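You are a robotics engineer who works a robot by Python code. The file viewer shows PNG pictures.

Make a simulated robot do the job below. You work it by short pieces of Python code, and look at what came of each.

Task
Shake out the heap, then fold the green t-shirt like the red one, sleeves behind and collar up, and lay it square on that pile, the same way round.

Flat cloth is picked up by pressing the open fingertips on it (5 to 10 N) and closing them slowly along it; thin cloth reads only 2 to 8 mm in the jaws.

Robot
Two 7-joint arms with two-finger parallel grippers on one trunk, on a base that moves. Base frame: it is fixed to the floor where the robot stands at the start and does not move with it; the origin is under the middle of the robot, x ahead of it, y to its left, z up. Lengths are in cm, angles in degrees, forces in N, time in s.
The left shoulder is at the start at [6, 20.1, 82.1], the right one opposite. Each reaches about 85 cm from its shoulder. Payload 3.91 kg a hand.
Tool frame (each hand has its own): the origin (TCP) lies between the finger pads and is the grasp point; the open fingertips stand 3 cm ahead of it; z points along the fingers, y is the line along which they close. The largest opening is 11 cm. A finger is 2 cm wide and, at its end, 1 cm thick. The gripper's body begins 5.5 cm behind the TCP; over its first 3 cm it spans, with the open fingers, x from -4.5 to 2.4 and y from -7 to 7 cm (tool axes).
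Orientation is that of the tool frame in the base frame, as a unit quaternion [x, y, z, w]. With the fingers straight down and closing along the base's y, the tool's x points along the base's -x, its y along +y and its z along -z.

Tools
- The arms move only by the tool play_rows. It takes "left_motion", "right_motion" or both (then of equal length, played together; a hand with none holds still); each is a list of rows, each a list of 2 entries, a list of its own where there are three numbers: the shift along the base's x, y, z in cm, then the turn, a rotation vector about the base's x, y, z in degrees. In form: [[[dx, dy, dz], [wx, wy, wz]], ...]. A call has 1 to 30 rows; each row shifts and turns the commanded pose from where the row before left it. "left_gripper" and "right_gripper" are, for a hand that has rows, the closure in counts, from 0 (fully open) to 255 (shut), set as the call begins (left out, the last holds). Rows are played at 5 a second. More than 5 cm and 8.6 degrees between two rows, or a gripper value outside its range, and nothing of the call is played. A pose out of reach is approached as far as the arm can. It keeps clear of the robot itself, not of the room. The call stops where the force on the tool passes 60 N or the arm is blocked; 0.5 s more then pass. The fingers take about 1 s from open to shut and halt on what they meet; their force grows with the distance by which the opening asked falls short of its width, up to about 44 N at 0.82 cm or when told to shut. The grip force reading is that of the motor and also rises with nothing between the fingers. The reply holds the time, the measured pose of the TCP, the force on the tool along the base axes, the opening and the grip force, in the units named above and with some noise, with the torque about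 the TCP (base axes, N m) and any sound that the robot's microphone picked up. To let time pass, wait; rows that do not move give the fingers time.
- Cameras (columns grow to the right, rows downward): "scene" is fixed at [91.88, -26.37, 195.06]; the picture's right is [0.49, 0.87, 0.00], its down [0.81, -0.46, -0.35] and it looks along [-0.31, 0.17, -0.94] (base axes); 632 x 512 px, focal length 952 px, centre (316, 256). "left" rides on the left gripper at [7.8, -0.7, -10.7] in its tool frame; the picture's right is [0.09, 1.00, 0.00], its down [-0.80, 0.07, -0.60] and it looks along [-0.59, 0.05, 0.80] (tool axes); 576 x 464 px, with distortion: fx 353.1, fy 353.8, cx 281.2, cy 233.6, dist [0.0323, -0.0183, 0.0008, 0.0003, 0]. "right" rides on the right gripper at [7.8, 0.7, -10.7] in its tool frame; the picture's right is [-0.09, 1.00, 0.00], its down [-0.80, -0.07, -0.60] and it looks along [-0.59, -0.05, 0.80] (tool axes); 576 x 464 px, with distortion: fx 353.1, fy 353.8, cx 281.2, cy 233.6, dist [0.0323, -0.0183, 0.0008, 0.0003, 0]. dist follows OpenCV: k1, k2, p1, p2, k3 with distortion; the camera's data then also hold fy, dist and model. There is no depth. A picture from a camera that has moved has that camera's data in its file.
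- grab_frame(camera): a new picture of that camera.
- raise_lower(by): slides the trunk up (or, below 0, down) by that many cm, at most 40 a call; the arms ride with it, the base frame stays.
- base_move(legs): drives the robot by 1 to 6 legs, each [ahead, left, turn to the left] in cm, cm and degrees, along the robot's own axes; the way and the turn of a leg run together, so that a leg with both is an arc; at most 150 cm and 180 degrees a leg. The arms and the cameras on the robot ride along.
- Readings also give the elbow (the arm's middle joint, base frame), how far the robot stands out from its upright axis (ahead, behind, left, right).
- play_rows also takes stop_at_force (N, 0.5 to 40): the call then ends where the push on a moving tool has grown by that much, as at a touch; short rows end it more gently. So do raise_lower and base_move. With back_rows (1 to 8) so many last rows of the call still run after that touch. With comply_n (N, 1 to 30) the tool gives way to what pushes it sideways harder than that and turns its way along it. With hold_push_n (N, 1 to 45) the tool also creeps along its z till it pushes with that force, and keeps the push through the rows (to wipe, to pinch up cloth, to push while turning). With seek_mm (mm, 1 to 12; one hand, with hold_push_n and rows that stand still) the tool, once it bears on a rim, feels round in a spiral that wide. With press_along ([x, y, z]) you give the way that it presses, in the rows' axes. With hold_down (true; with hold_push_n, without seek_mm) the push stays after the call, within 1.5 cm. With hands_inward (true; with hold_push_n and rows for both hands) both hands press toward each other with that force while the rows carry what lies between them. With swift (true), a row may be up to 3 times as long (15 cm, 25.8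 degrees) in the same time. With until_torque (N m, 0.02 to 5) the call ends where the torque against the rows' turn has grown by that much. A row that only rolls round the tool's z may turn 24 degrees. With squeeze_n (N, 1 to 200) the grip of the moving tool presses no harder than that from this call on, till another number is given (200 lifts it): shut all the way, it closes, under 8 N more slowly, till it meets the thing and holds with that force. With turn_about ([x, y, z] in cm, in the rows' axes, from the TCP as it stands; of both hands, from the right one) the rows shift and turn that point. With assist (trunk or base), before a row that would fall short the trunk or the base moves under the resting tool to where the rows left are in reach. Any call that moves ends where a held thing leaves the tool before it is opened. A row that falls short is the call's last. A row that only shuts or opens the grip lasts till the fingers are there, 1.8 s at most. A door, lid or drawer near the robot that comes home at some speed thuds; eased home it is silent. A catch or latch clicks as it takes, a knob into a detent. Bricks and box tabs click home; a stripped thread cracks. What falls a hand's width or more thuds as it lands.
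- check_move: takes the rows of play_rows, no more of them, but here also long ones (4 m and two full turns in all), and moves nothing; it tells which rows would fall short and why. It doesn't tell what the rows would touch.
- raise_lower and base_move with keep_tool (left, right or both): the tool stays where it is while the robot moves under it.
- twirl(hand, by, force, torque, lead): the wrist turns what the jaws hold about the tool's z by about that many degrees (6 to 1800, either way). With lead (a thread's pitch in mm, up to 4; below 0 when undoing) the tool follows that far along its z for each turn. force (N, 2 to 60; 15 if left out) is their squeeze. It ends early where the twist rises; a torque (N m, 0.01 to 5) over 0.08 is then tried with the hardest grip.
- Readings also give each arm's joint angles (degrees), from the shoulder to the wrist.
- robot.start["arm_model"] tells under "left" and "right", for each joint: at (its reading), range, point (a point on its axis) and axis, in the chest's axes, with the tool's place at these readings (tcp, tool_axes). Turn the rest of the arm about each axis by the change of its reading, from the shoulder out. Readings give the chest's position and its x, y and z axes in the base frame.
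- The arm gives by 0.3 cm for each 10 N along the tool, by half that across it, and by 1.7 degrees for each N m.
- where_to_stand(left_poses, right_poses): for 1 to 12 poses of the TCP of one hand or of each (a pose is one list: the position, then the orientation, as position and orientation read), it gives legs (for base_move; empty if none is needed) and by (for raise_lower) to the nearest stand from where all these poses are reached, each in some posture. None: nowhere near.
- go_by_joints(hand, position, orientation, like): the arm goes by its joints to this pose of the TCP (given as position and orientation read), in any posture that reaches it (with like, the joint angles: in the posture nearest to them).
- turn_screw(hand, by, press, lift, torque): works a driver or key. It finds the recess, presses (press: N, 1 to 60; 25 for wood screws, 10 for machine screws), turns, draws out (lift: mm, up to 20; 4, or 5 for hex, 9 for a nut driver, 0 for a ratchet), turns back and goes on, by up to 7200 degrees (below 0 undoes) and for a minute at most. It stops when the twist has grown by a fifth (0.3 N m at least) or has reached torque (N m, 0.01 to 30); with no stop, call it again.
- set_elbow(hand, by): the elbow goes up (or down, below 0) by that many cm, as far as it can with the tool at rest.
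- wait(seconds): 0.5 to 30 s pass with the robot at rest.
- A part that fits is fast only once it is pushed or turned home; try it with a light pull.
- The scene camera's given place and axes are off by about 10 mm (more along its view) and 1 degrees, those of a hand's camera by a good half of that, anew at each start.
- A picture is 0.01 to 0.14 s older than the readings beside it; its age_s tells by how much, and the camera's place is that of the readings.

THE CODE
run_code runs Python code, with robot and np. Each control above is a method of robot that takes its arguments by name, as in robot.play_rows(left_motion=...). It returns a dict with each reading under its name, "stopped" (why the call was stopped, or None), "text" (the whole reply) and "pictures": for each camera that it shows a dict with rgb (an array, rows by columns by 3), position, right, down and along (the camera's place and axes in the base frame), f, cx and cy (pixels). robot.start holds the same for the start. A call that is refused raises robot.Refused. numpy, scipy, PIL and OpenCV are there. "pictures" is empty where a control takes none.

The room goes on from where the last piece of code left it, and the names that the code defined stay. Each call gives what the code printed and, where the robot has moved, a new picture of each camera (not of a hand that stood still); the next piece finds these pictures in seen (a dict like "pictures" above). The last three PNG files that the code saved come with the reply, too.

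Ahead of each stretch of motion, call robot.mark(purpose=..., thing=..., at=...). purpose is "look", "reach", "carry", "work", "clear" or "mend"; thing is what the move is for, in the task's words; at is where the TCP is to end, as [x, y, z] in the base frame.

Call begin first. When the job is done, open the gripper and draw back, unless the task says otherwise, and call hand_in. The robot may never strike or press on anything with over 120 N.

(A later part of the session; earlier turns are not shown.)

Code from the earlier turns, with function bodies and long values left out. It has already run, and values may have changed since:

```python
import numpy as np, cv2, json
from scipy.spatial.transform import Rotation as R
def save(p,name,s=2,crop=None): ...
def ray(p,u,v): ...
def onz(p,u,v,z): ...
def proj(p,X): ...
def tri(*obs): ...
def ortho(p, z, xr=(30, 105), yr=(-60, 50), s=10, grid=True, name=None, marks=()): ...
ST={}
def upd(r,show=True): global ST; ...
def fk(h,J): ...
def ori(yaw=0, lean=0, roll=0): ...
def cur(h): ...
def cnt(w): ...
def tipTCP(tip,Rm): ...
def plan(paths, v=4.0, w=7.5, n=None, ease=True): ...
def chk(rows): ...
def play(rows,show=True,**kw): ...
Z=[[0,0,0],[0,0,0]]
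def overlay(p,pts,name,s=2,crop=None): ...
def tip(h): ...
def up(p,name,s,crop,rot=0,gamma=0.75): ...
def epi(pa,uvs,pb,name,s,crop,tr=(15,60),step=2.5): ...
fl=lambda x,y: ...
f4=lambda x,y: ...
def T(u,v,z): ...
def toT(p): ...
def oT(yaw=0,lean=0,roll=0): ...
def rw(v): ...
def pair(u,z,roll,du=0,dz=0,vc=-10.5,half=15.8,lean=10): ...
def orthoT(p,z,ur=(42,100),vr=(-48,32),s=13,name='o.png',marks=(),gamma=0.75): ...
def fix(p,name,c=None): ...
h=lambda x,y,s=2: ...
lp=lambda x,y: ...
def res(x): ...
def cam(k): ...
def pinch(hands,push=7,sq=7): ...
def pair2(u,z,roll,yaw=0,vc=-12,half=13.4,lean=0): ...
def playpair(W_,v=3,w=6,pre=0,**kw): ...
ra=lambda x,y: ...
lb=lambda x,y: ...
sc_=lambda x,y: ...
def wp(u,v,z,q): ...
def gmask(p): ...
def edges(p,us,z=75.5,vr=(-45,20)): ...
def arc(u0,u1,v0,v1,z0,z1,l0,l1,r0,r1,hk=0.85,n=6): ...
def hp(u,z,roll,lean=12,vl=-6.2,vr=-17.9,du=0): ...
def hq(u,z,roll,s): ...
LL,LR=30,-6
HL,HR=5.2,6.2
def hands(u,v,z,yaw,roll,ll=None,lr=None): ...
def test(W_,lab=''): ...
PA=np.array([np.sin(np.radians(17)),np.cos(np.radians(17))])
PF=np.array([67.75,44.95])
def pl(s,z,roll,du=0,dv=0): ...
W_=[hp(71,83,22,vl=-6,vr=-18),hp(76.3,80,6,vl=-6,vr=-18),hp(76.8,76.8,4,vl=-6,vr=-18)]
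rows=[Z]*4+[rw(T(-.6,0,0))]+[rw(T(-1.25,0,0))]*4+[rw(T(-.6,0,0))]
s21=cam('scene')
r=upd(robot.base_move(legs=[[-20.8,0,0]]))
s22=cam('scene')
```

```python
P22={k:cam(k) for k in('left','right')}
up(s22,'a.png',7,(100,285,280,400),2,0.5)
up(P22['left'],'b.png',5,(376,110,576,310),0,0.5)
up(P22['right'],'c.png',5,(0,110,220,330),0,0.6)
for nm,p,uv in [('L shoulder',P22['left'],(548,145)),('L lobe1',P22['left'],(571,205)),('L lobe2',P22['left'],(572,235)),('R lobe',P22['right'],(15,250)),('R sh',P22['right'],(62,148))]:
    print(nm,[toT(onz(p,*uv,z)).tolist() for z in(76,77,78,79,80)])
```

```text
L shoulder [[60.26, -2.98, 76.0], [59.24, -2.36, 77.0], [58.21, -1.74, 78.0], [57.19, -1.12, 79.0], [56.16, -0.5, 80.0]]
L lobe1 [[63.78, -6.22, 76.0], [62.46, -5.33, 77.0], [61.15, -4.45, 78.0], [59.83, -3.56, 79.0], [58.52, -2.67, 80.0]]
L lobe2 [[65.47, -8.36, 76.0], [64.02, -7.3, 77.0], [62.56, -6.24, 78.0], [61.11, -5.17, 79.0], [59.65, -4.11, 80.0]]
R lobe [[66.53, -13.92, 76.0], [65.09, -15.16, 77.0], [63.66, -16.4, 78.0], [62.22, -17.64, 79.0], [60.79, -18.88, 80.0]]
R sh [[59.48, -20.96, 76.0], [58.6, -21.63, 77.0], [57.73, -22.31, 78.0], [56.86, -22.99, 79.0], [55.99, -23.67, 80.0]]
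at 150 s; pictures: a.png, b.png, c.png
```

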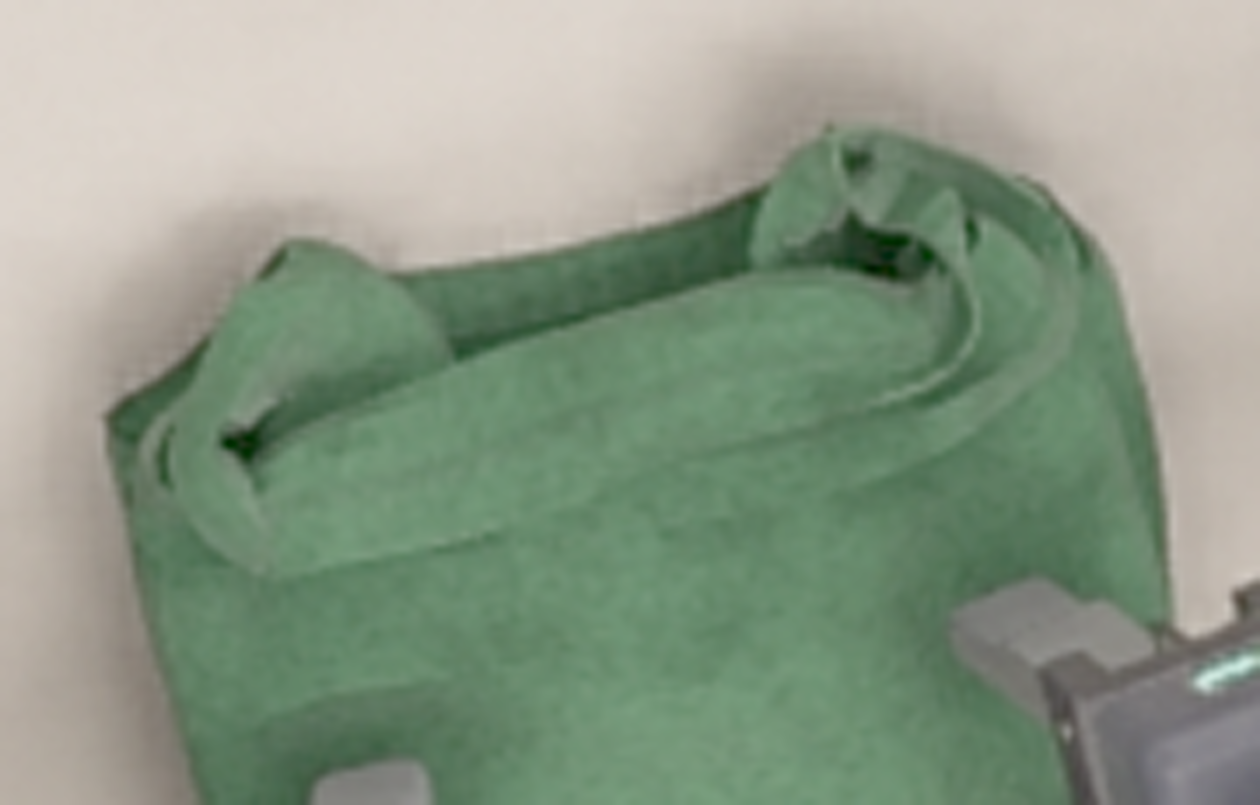

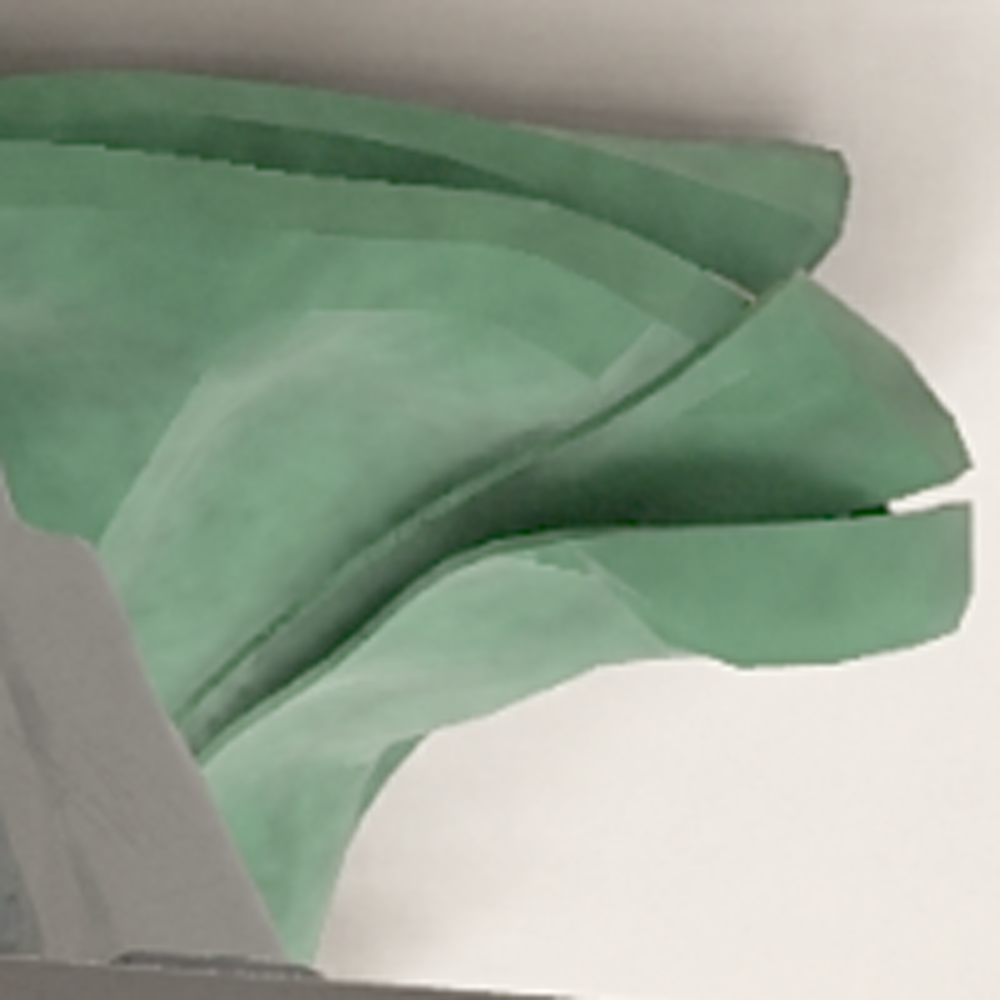

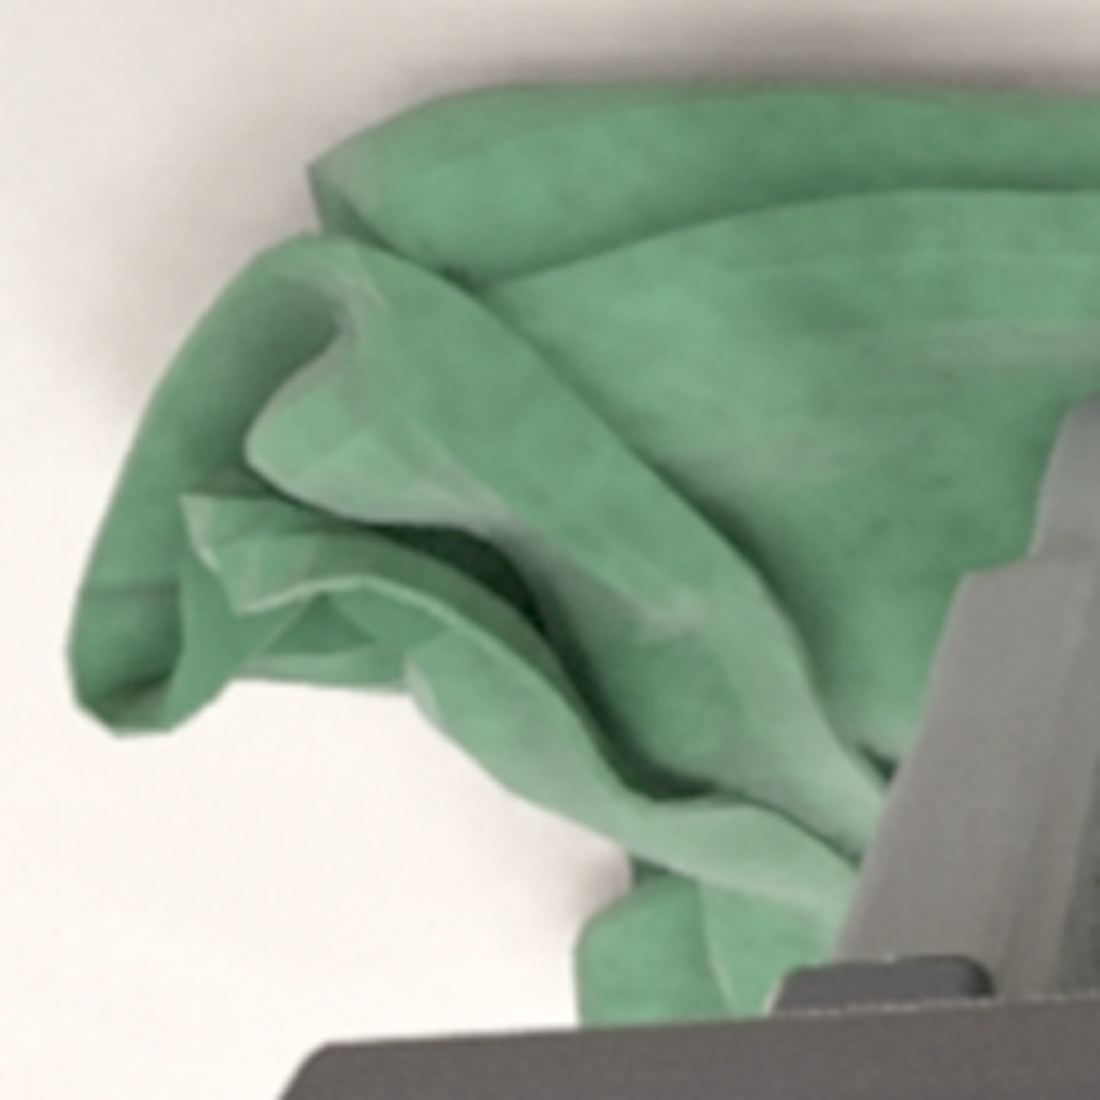

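```python
print('edge',toT(onz(P22['left'],189,50,75)),toT(onz(P22['left'],194,105,75)),toT(onz(P22['right'],387,50,75)),toT(onz(P22['right'],379,120,75)))
vc=-11.95
W_=[hp(49,80.5,8,vl=-6,vr=-18),hands(42,vc+.4,82,0,38,20,4),hands(37.5,vc+.4,78.5,0,62,27,-3),hands(38,vc+.3,75.7,0,75)]
robot.mark(purpose='reach',thing='fold of the green t-shirt',at=hands(44.7,vc,75.6,0,75)[0][0].round(1).tolist())
r=playpair(W_,v=2.8,w=7)
P23={k:cam(k) for k in('left','right','scene')}
orthoT(P23['scene'],76,ur=(32,66),vr=(-26,2),s=26,name='a.png');
```

```text
edge [45.74 -0.74 75.  ] [45.73 -2.77 75.  ] [ 45.86 -23.84  75.  ] [ 45.78 -21.05  75.  ]
t 154.5 stopped None
  left [33.63, -12.37, 76.41] [0.694, 0.361, 0.208, 0.587] F [-0.1, 0.3, -0.2] open 4.5 g 0.1 J [-9.1, 81.8, -0.3, 122.6, -14.8, -91.3, -107.0]
  right [30.6, -24.53, 76.48] [-0.471, 0.638, -0.499, 0.35] F [0.1, 0.2, 0.1] open 4.46 g 0.1 J [-52.5, 97.2, -32.6, 128.8, 42.0, -79.8, -55.6]
  ["left joints allow a turn about the tool's z of: [0.0, -360.0]", "right joints allow a turn about the tool's z of: [350.0, 0.0]"]
at 155 s; pictures: scene, right, left, a.png
```

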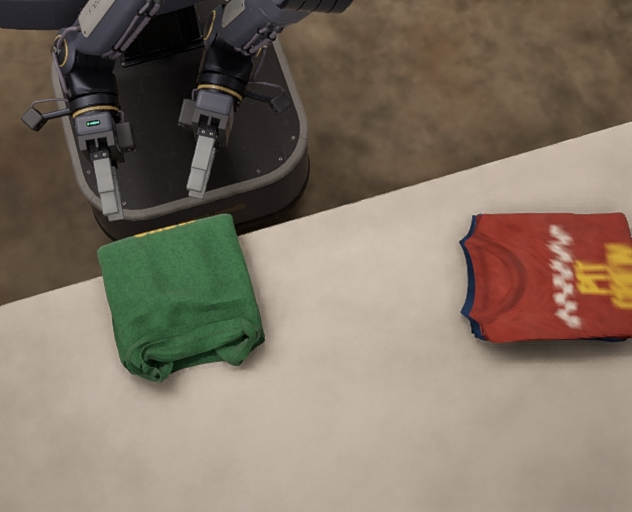

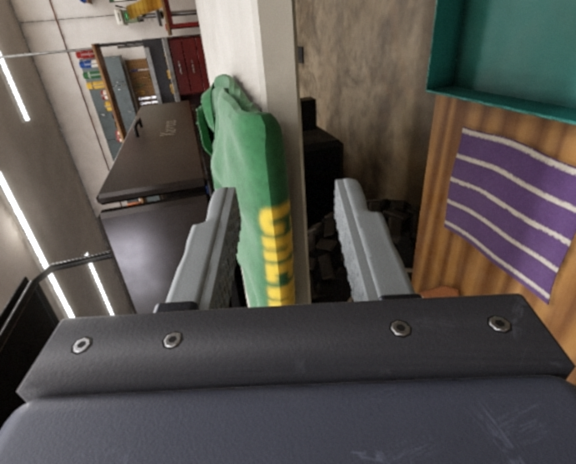

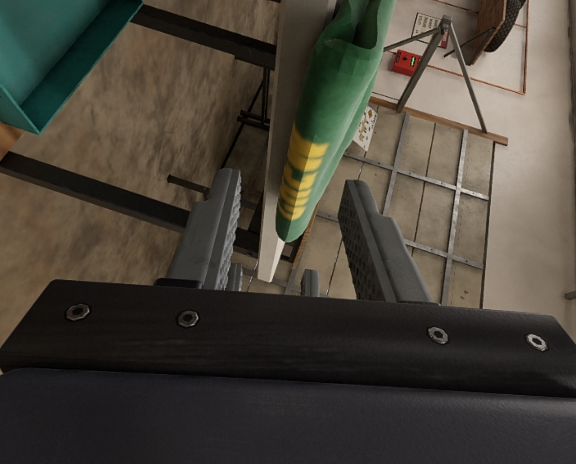

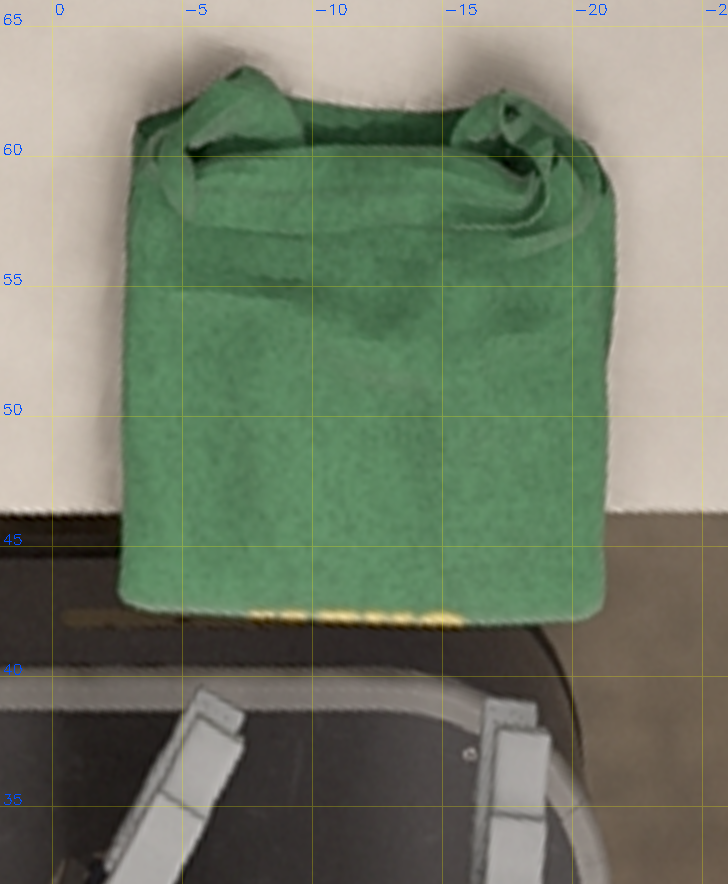

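```python
X,e=tri((P23['left'],287,218),(P23['right'],277,209),(P23['scene'],134,237));print(toT(X),e)
X,e=tri((P23['left'],305,136),(P23['scene'],196,221));print(toT(X),e)
pts=[T(42.2,v,z) for v in(-7,-17) for z in(74,75,76,77)]
overlay(P23['left'],pts,'a.png',3,(180,0,420,300));overlay(P23['right'],pts,'b.png',3,(180,60,400,320))
```

```text
[ 41.77 -15.9   75.4 ] [0.18, 0.18, 0.25]
[42.2  -7.4  75.29] [0.06, 0.06]
at 155 s; pictures: a.png, b.png
```

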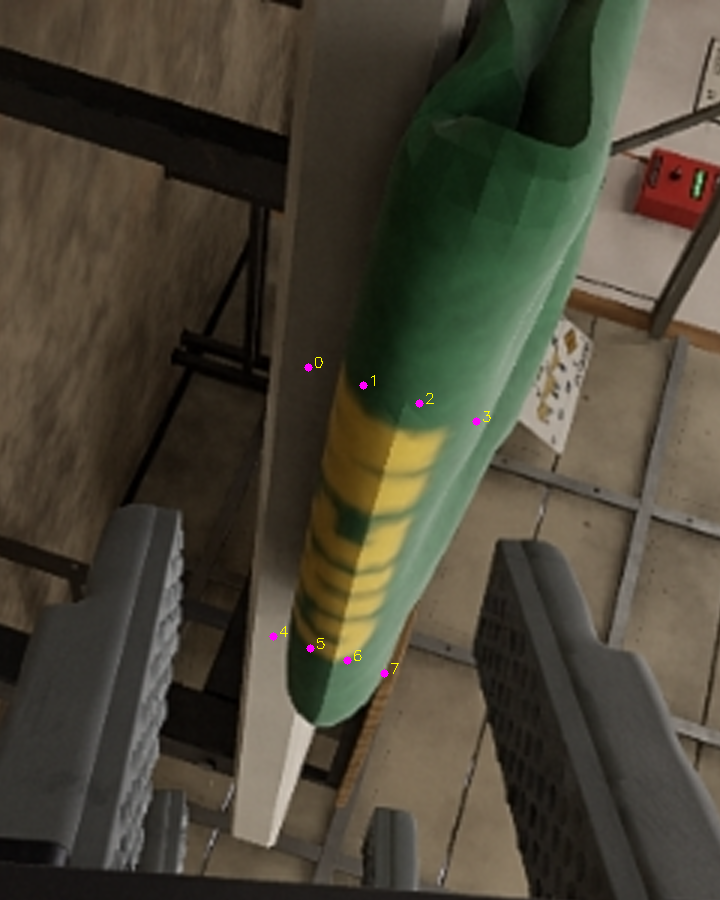

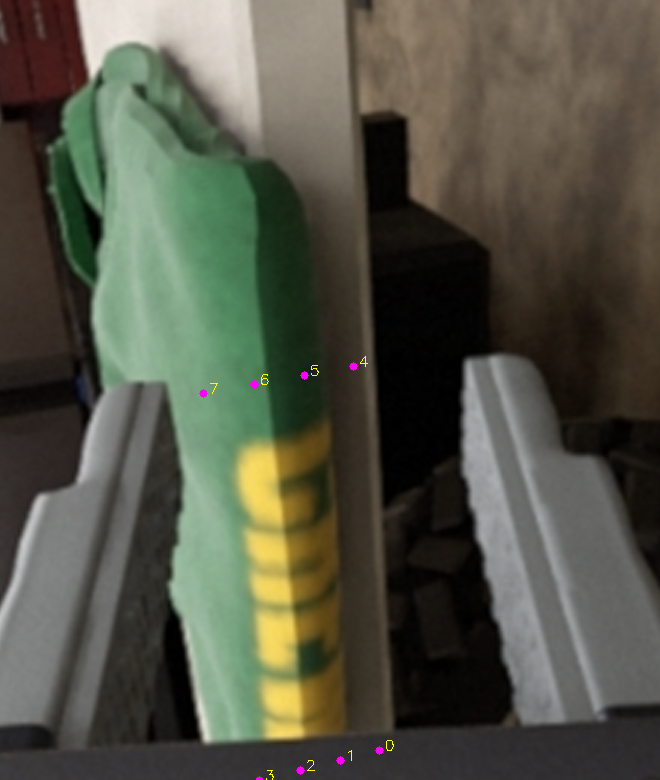

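```python
W_=[hands(44.6,-11.95,75.6,-1.8,75)]
r=playpair(W_,v=2,stop_at_force=None,show=False) if False else playpair(W_,v=2,show=False)
print(toT(tip('left')),toT(tip('right')),ST['left_ft_force'],ST['right_ft_force'])
r=upd(robot.play_rows(left_motion=[Z]*3,right_motion=[Z]*3,left_gripper=255,right_gripper=255,squeeze_n=20))
P24={k:cam(k) for k in('left','right','scene')}
orthoT(P24['scene'],76,ur=(32,66),vr=(-26,2),s=26,name='a.png');
```

```text
[44.84 -6.81 75.48] [ 44.41 -18.15  75.63] [-0.5, 0.2, -0.2] [0.0, 0.4, -0.4]
t 159.6 stopped None
  left [40.25, -14.14, 76.26] [0.702, 0.344, 0.2, 0.591] F [0.0, -0.3, 2.1] open 0.72 g 29.6 J [-8.9, 78.0, -3.0, 112.0, -19.0, -77.6, -101.4]
  right [36.81, -26.18, 76.36] [-0.463, 0.643, -0.505, 0.343] F [0.2, -0.5, 2.1] open 0.83 g 19.9 J [-48.9, 94.2, -39.2, 119.7, 37.0, -70.3, -59.9]
  ["left joints allow a turn about the tool's z of: [20.0, -360.0]", "right joints allow a turn about the tool's z of: [360.0, -20.0]"]
at 160 s; pictures: scene, right, left, a.png
```

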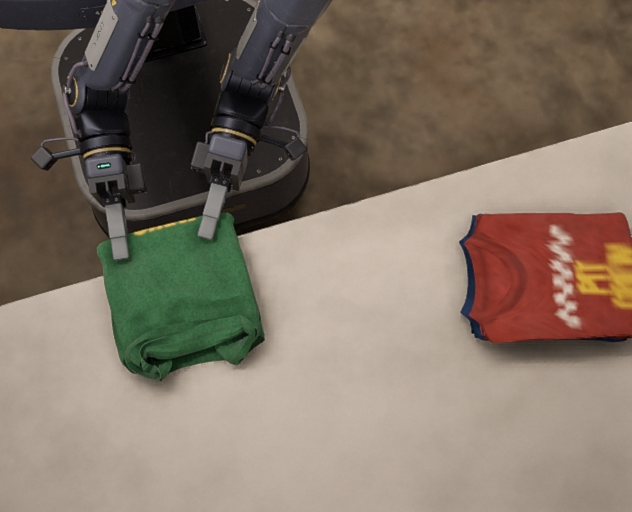

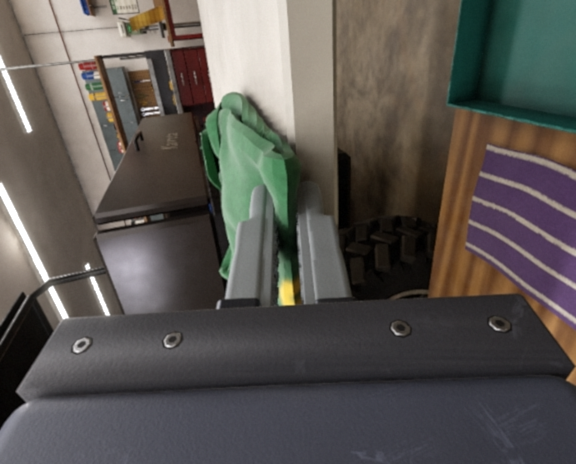

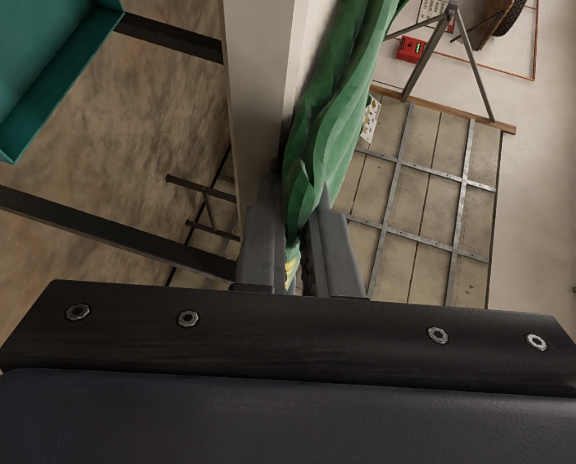

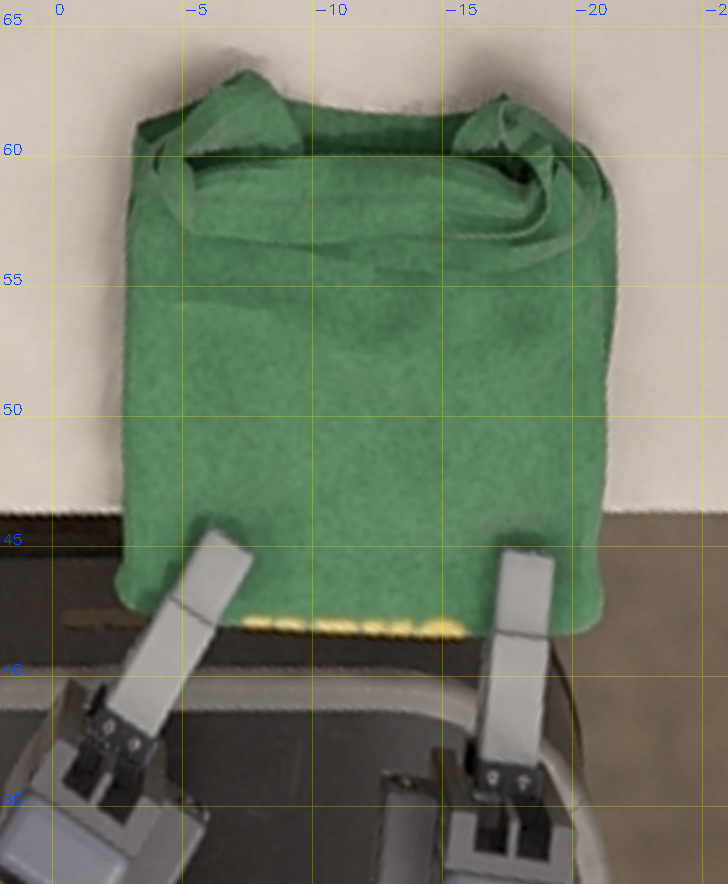

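```python
vc=-11.95
W_=[hands(45.2,vc,80,-1.8,66),hands(48.5,vc,87,-1.8,46),hands(53,vc,94,-1.8,24),hands(54,vc-3,100,5,8),hands(50,-28,103,40,0)]
robot.mark(purpose='carry',thing='folded green t-shirt',at=pl(-2.8,80.5,-45)[0][0].round(1).tolist())
r=playpair(W_,v=2.8,w=5.5)
if r:
    P25={k:cam(k) for k in('left','right','scene')}
    up(P25['left'],'a.png',2,(0,0,576,320),0,0.55);up(P25['right'],'b.png',2,(0,0,576,320),0,0.6)
```

```text
t 165.0 stopped None
  left [39.78, -32.04, 105.57] [0.5, 0.826, -0.133, 0.223] F [-0.2, 0.1, -0.8] open 0.68 g 28.5 J [-44.0, 50.7, -4.3, 62.2, -8.3, 50.7, -7.4]
  right [45.57, -43.24, 105.97] [0.855, -0.517, 0.045, 0.029] F [-0.1, 0.2, 0.2] open 0.76 g 17.0 J [-16.6, 46.6, -37.1, 45.8, 2.2, 85.6, -139.7]
  ["left joints allow a turn about the tool's z of: [180.0, -210.0]", "right joints allow a turn about the tool's z of: [320.0, -40.0]"]
at 165 s; pictures: scene, right, left, a.png, b.png
```

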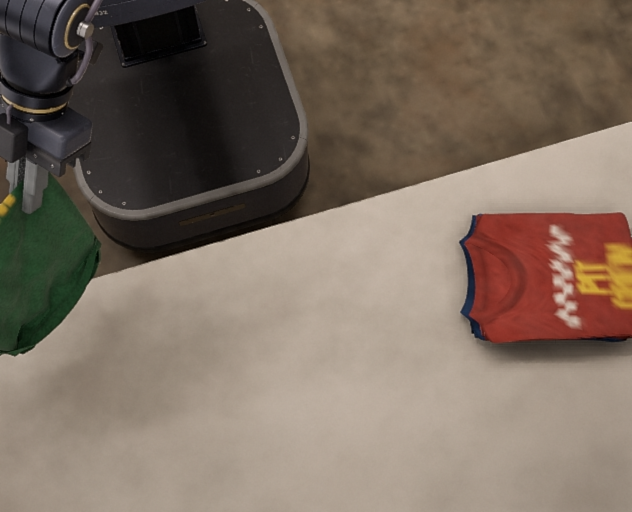

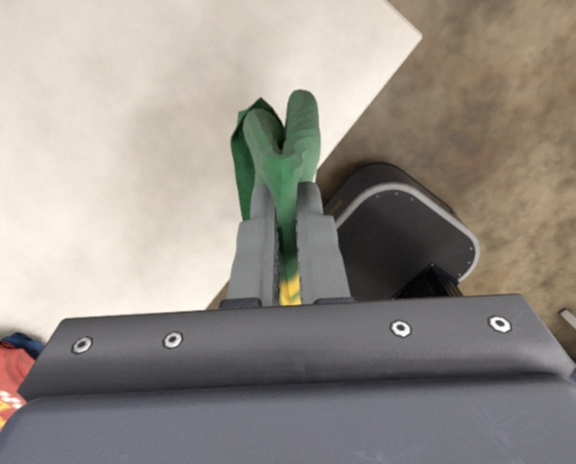

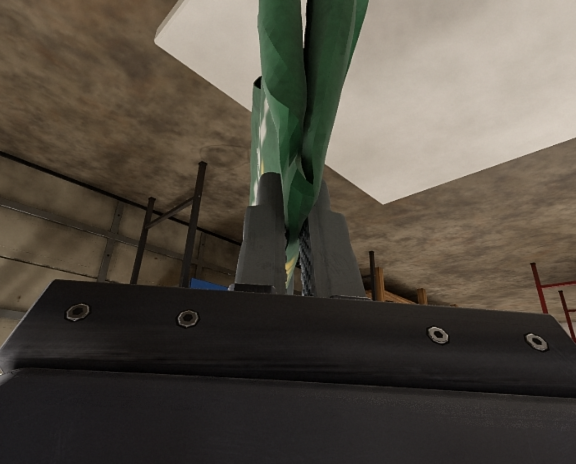

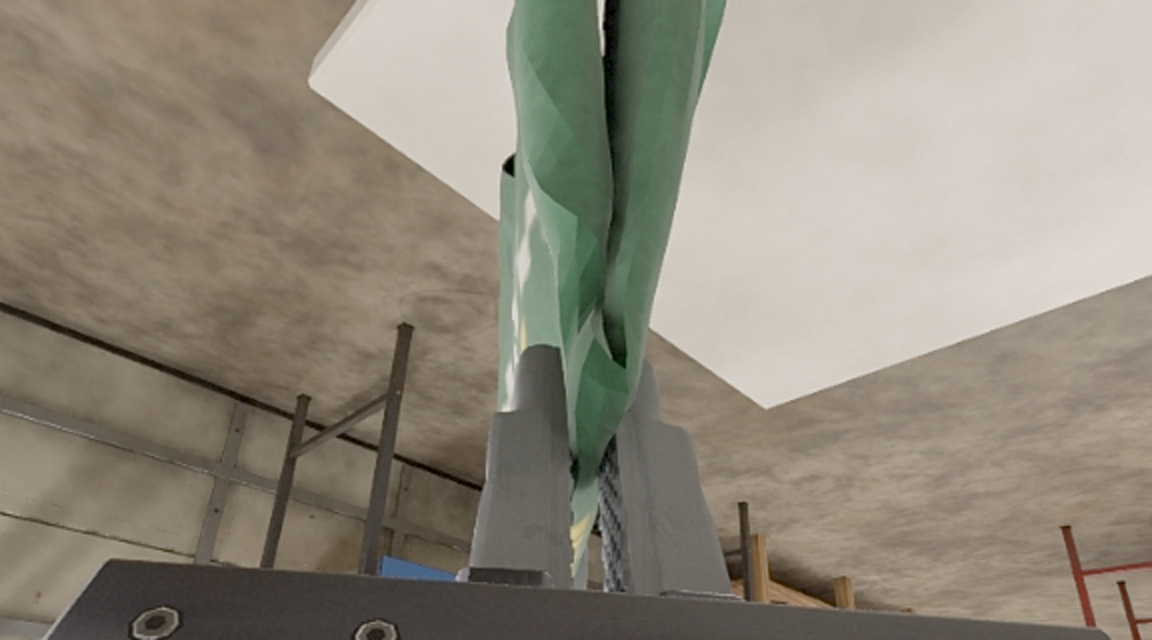

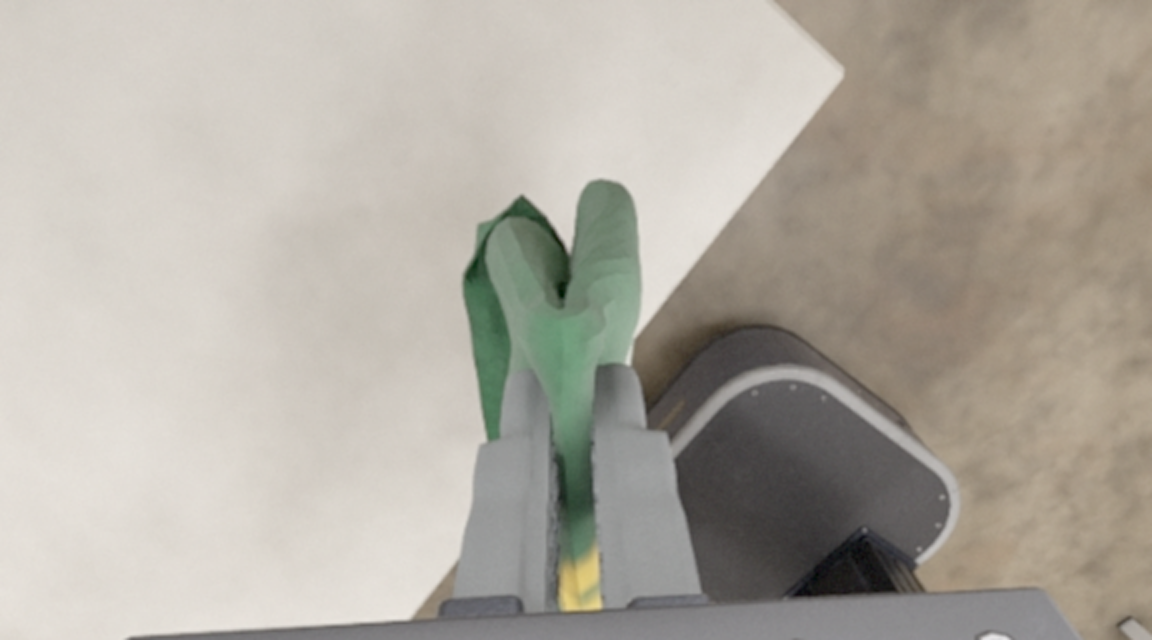

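```python
def LAY(du=0,dv=0): return [pl(-20,102,0,du,dv),pl(-21.5,98.5,-2,du,dv),pl(-18.5,95,-9,du,dv),pl(-12,89.5,-22,du,dv),pl(-6,84,-36,du,dv),pl(-2.8,80.5,-45,du,dv)]
for vR in(48,52,55):
    W_=LAY(-21.2,-(vR+3.6))+[pl(2,84,-45,-21.2,-(vR+3.6))]
    rows=plan({'left':[x[0] for x in W_],'right':[x[1] for x in W_]},v=3.5,w=7);print(vR);chk(rows)
```

```text
48
check 17 right hand would fall short: row 16, 17 (row 16: joint 4 at its end (1 is at the shoulder); short by 1.7 cm and 0.0 degrees; no clear posture reaches the last pose from here; it does with the base 10.0 cm ahead and 0.0 to the left; it does with the tool turned by [12.0, -22.0, 17.0] degrees about the base axes; with assist the robot looks for a place from which the rows are in reach)
52
check 17 every row is in reach
55
check 17 left hand would fall short: row 5 (row 5: the arm would meet the other arm; short by 1.1 cm and 4.0 degrees; another posture of the arm reaches the last pose; with assist the robot looks for a place from which the rows are in reach)
at 168 s; pictures: scene
```

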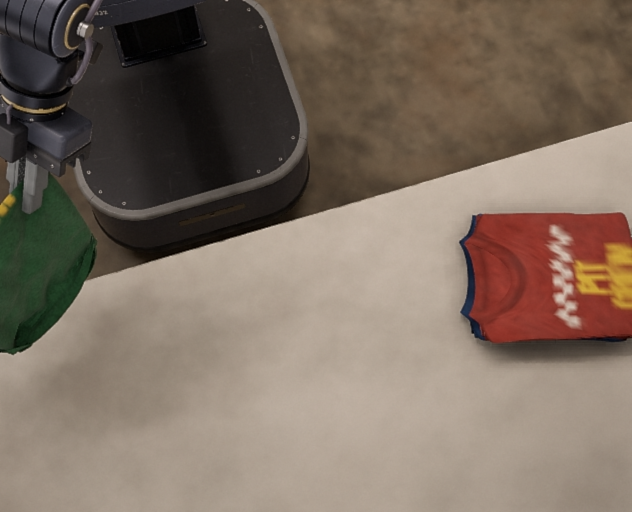

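```python
r=upd(robot.base_move(legs=[[21.1,54.6,0]]))
print(r['robot x, y, heading'],toT(np.r_[r['robot x, y, heading'][:2],0]),toT(tip('left')),toT(tip('right')))
P26={k:cam(k) for k in('left','right','scene')}
up(P26['scene'],'a.png',4,(340,200,632,460),0,0.55)
W_=LAY();rows=plan({'left':[x[0] for x in W_],'right':[x[1] for x in W_]},v=2.5,w=5);chk(rows);
```

```text
t 171.5 stopped None
  left [72.46, 18.11, 105.57] [0.501, 0.826, -0.133, 0.223] F [0.2, -0.2, -0.5] open 0.68 g 28.8 J [-44.0, 50.7, -4.3, 62.3, -8.3, 50.7, -7.3]
  right [78.31, 6.9, 106.0] [0.854, -0.518, 0.045, 0.028] F [0.1, 0.2, 0.2] open 0.76 g 16.1 J [-16.6, 46.5, -37.2, 45.8, 2.2, 85.6, -139.7]
[23.93, 48.24, -12.5] [13.1  52.23  0.  ] [ 67.91  31.98 102.97] [ 75.24  23.18 103.02]
check 21 every row is in reach
at 172 s; pictures: scene, right, left, a.png
```

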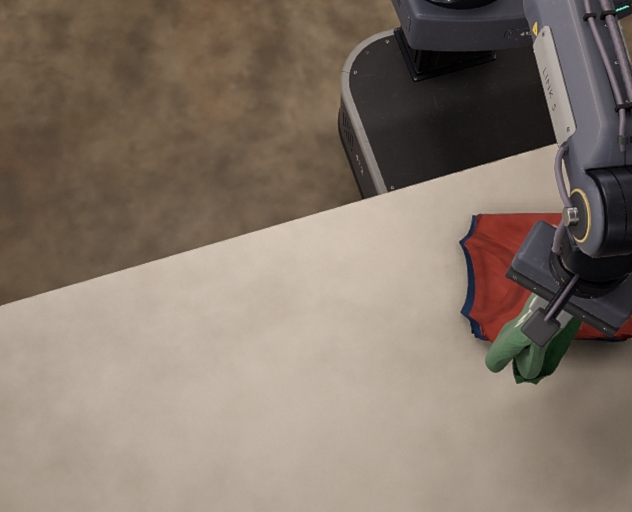

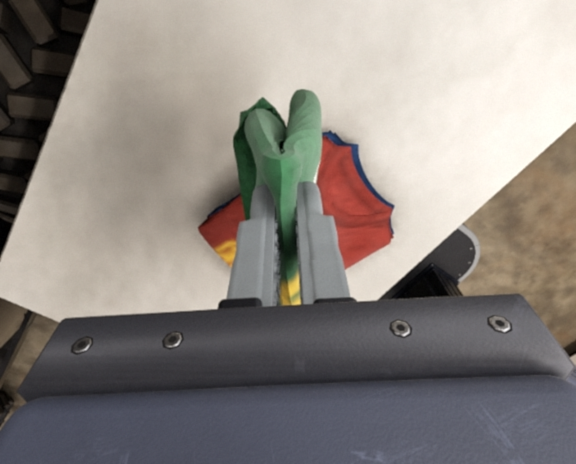

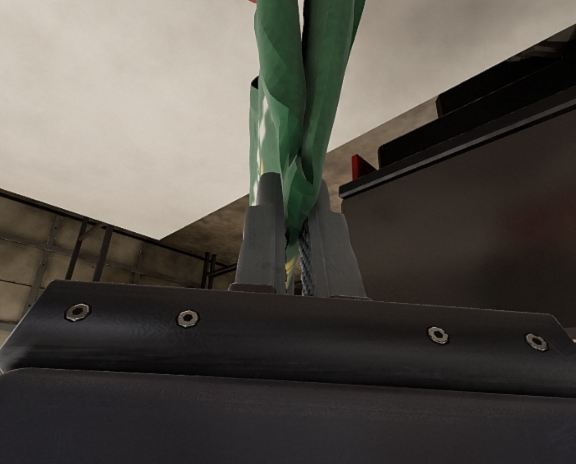

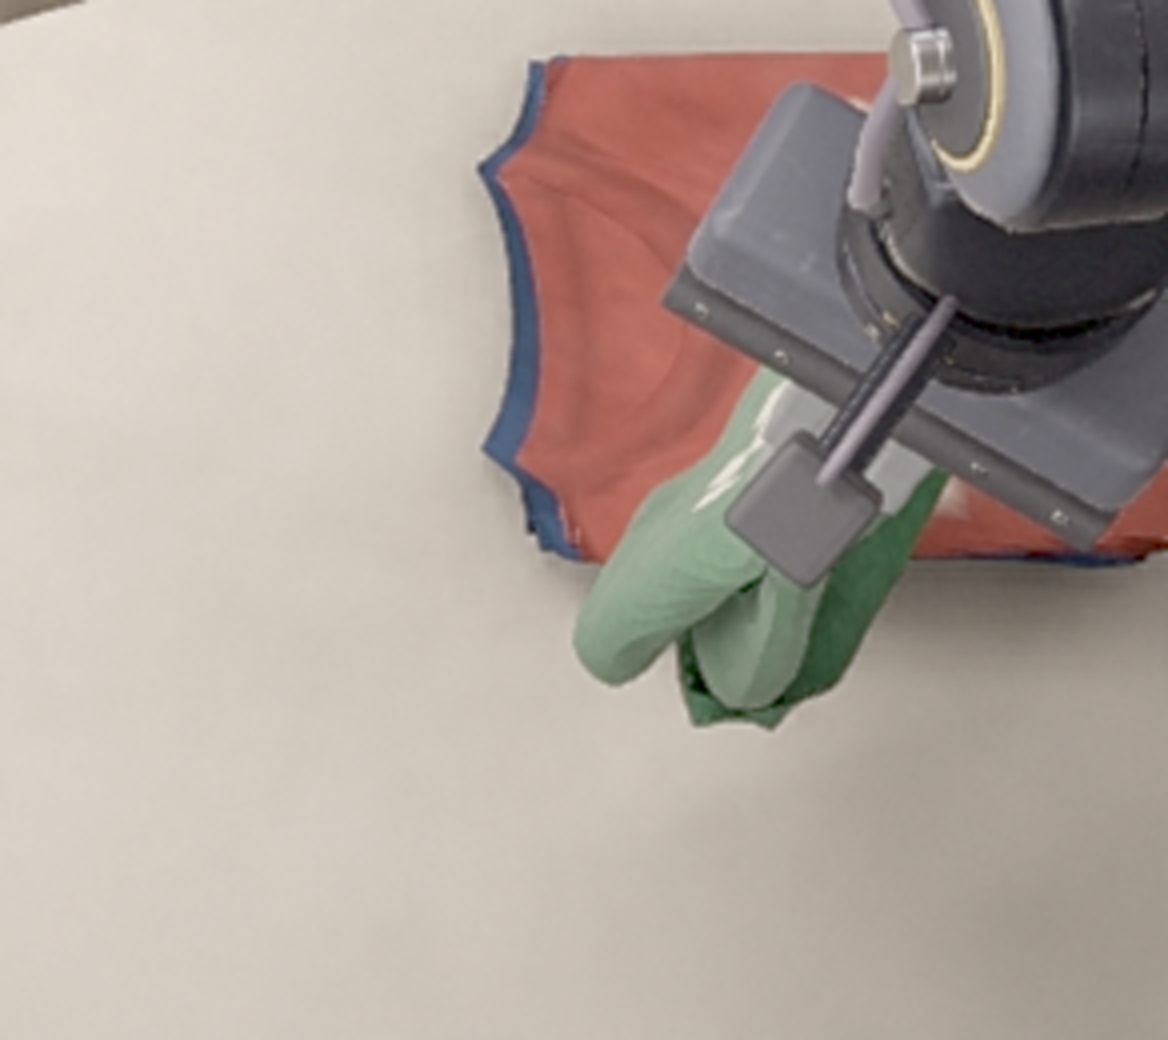

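```python
up(P26['right'],'a.png',5,(185,115,410,290),0,0.7)
for nm,uv,z in [('neck far',(357,145),77.85),('neck near',(394,206),77.95),('far fold',(198,229),78),('near collar',(391,242),77)]:
    print(nm,toT(onz(P26['right'],*uv,z)))
PB=np.array([-PA[1],PA[0]])
def pl2(s,z,roll,b=-0.15,yaw=73):
    p=PF+s*PA+b*PB;return hands(p[0],p[1],z,yaw,roll)
LAYW=[pl2(-23,101.5,0,-3,62),pl2(-24.5,96.5,-2),pl2(-19,94.5,-10),pl2(-13.2,91.3,-22),pl2(-7.8,86.5,-34),pl2(-4.2,82.5,-43),pl2(-2.6,80.4,-47)]
rows=plan({'left':[x[0] for x in LAYW],'right':[x[1] for x in LAYW]},v=2.3,w=5);chk(rows);
```

```text
neck far [66.01 22.37 77.85]
neck near [57.13 25.52 77.95]
far fold [75.62 42.71 78.  ]
near collar [53.08 29.87 77.  ]
check 23 every row is in reach
at 173 s; pictures: scene, a.png
```

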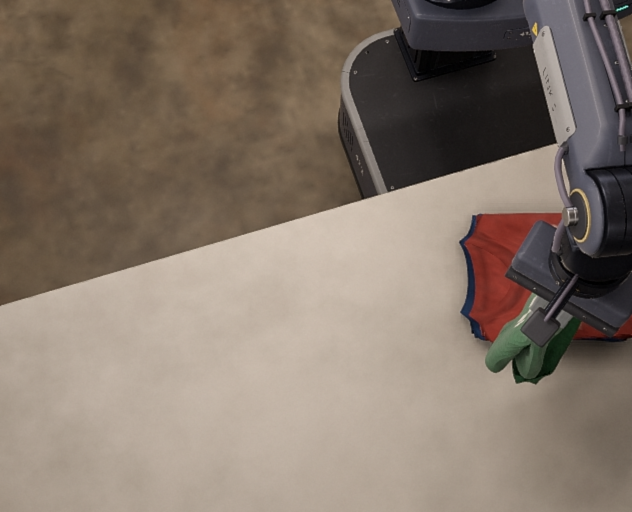

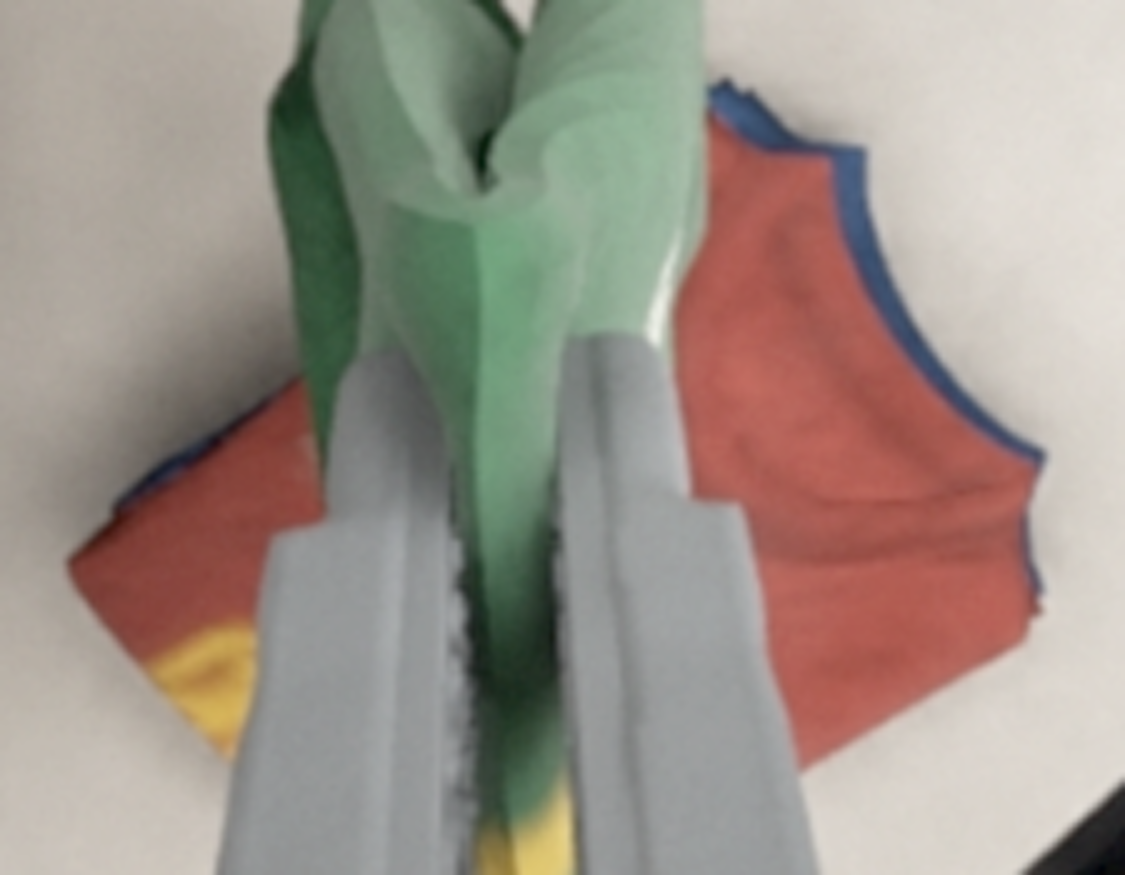

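```python
r=playpair(LAYW[:5],v=2.3,w=5)
P27={k:cam(k) for k in('left','right','scene')}
up(P27['scene'],'a.png',5,(420,185,632,380),0,0.55)
```

```text
t 177.5 stopped None
  left [67.05, 27.19, 88.61] [0.161, 0.913, -0.337, 0.166] F [-0.1, 0.0, -0.2] open 0.68 g 28.4 J [-19.9, 47.8, 11.3, 107.6, -10.4, -1.6, 24.7]
  right [78.08, 21.29, 88.9] [0.928, -0.225, -0.026, 0.296] F [-0.3, -0.4, -0.7] open 0.72 g 20.5 J [-31.7, 67.1, -29.9, 59.8, -24.1, 77.9, -140.7]
  ["left joints allow a turn about the tool's z of: [290.0, -280.0]", "right joints allow a turn about the tool's z of: [160.0, -40.0]"]
at 178 s; pictures: scene, right, left, a.png
```

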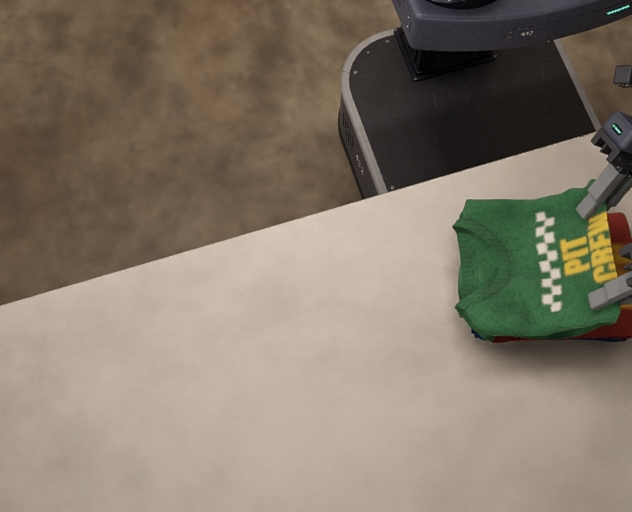

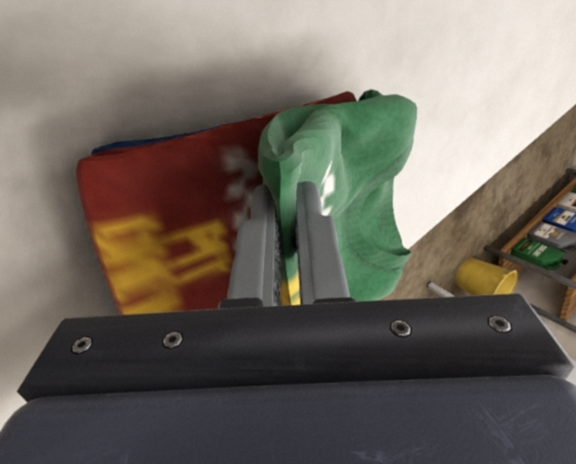

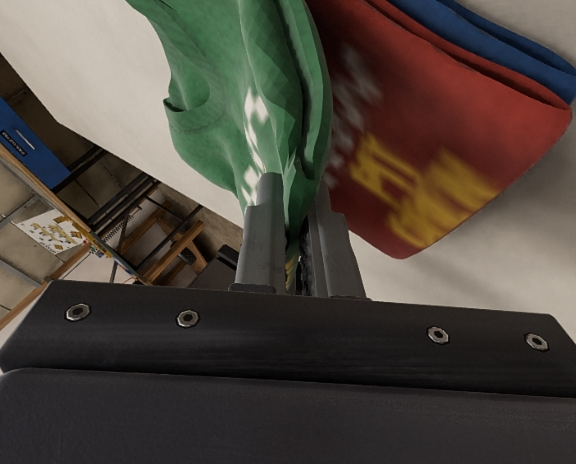

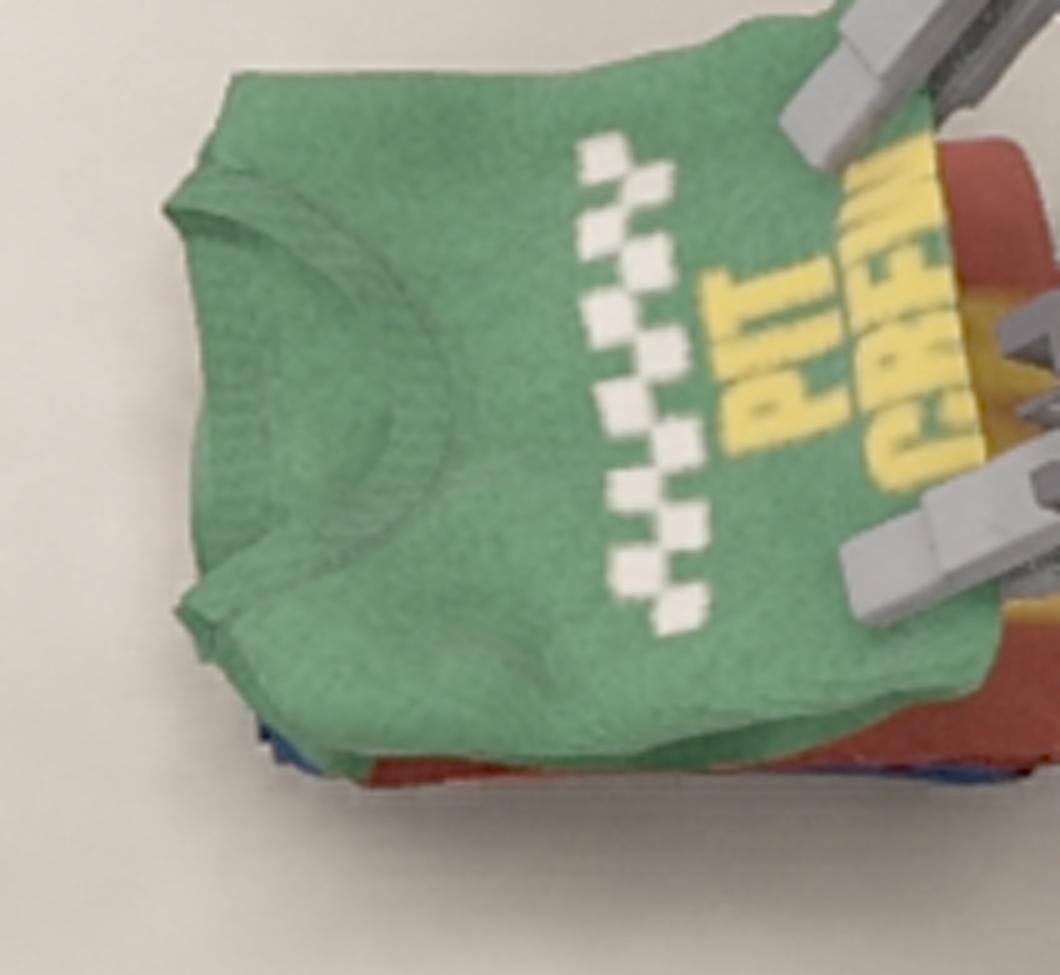

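```python
def toP(X): t=toT(X);d=t[:2]-PF;return np.array([d@PA,d@PB,t[2]]).round(2)
S_,L_,R_=P27['scene'],P27['left'],P27['right']
for nm,o in [('neck far',[(S_,455,306.6),(L_,164,102)]),('neck near',[(S_,452.2,226.2),(R_,410,252)])]:
    X,e=tri(*o);print(nm,toP(X),e)
print('near shoulder',[toP(onz(S_,466.4,199.2,z)) for z in(79,80,81)])
print('far side',[toP(onz(S_,500,335,z)) for z in(79,80,81)])
print('red neck',toP(T(57.08,25.65,78)),toP(T(66.5,22.7,78)),'red corners',toP(T(53.8,29.2,77)),toP(T(70.7,23.6,78.8)),toP(T(59.6,47.5,78)),toP(T(75.8,42.5,78)))
print('far fold L cam',toP(onz(L_,402,259,78)),'R cam',toP(onz(R_,78,162,78)),'near fold L',toP(onz(L_,571,113,77.5)))
print(toP(tip('left')),toP(tip('right')))
```

```text
neck far [-23.84  -5.11  80.7 ] [0.02, 0.02]
neck near [-23.65   5.41  81.88] [0.1, 0.1]
near shoulder [array([-21.12,  10.34,  79.  ]), array([-21.29,   9.9 ,  80.  ]), array([-21.47,   9.46,  81.  ])]
far side [array([-18.09,  -8.41,  79.  ]), array([-18.3 ,  -8.68,  80.  ]), array([-18.5 ,  -8.96,  81.  ])]
red neck [-21.58   4.56  78.  ] [-21.64  -5.31  78.  ] red corners [-19.14   8.74  77.  ] [-19.55  -9.06  78.8 ] [6.00e-02 8.54e+00 7.80e+01] [ 1.00e-02 -8.41e+00  7.80e+01]
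far fold L cam [-0.14 -8.93 78.  ] R cam [-0.22 -8.3  78.  ] near fold L [-0.13  8.09 77.5 ]
[-7.74  5.   86.46] [-7.68 -6.34 86.43]
at 178 s; pictures: none, as the robot has not moved
```

```python
W_=[pl2(-4.3,82.8,-43,-0.3),pl2(-2.7,80.4,-47,-0.35)]
r=playpair(W_,v=1.6,w=4)
P28={k:cam(k) for k in('left','right','scene')}
up(P28['scene'],'a.png',5,(420,185,632,380),0,0.55)
print(toP(tip('left')),toP(tip('right')))
```

```text
t 179.3 stopped None
  left [69.8, 31.88, 82.35] [0.123, 0.882, -0.434, 0.135] F [-0.6, -1.2, 2.8] open 0.72 g 29.4 J [13.9, 62.3, 32.7, 108.1, -25.0, -5.7, 16.0]
  right [80.91, 26.02, 82.57] [0.891, -0.212, -0.054, 0.397] F [-0.3, -0.6, 1.6] open 0.72 g 20.8 J [-29.9, 88.8, -30.6, 34.2, -26.3, 93.8, -138.5]
  ["left joints allow a turn about the tool's z of: [270.0, -290.0]", "right joints allow a turn about the tool's z of: [320.0, -40.0]"]
[-2.73  4.86 80.59] [-2.69 -6.5  80.53]
at 179 s; pictures: scene, right, left, a.png
```

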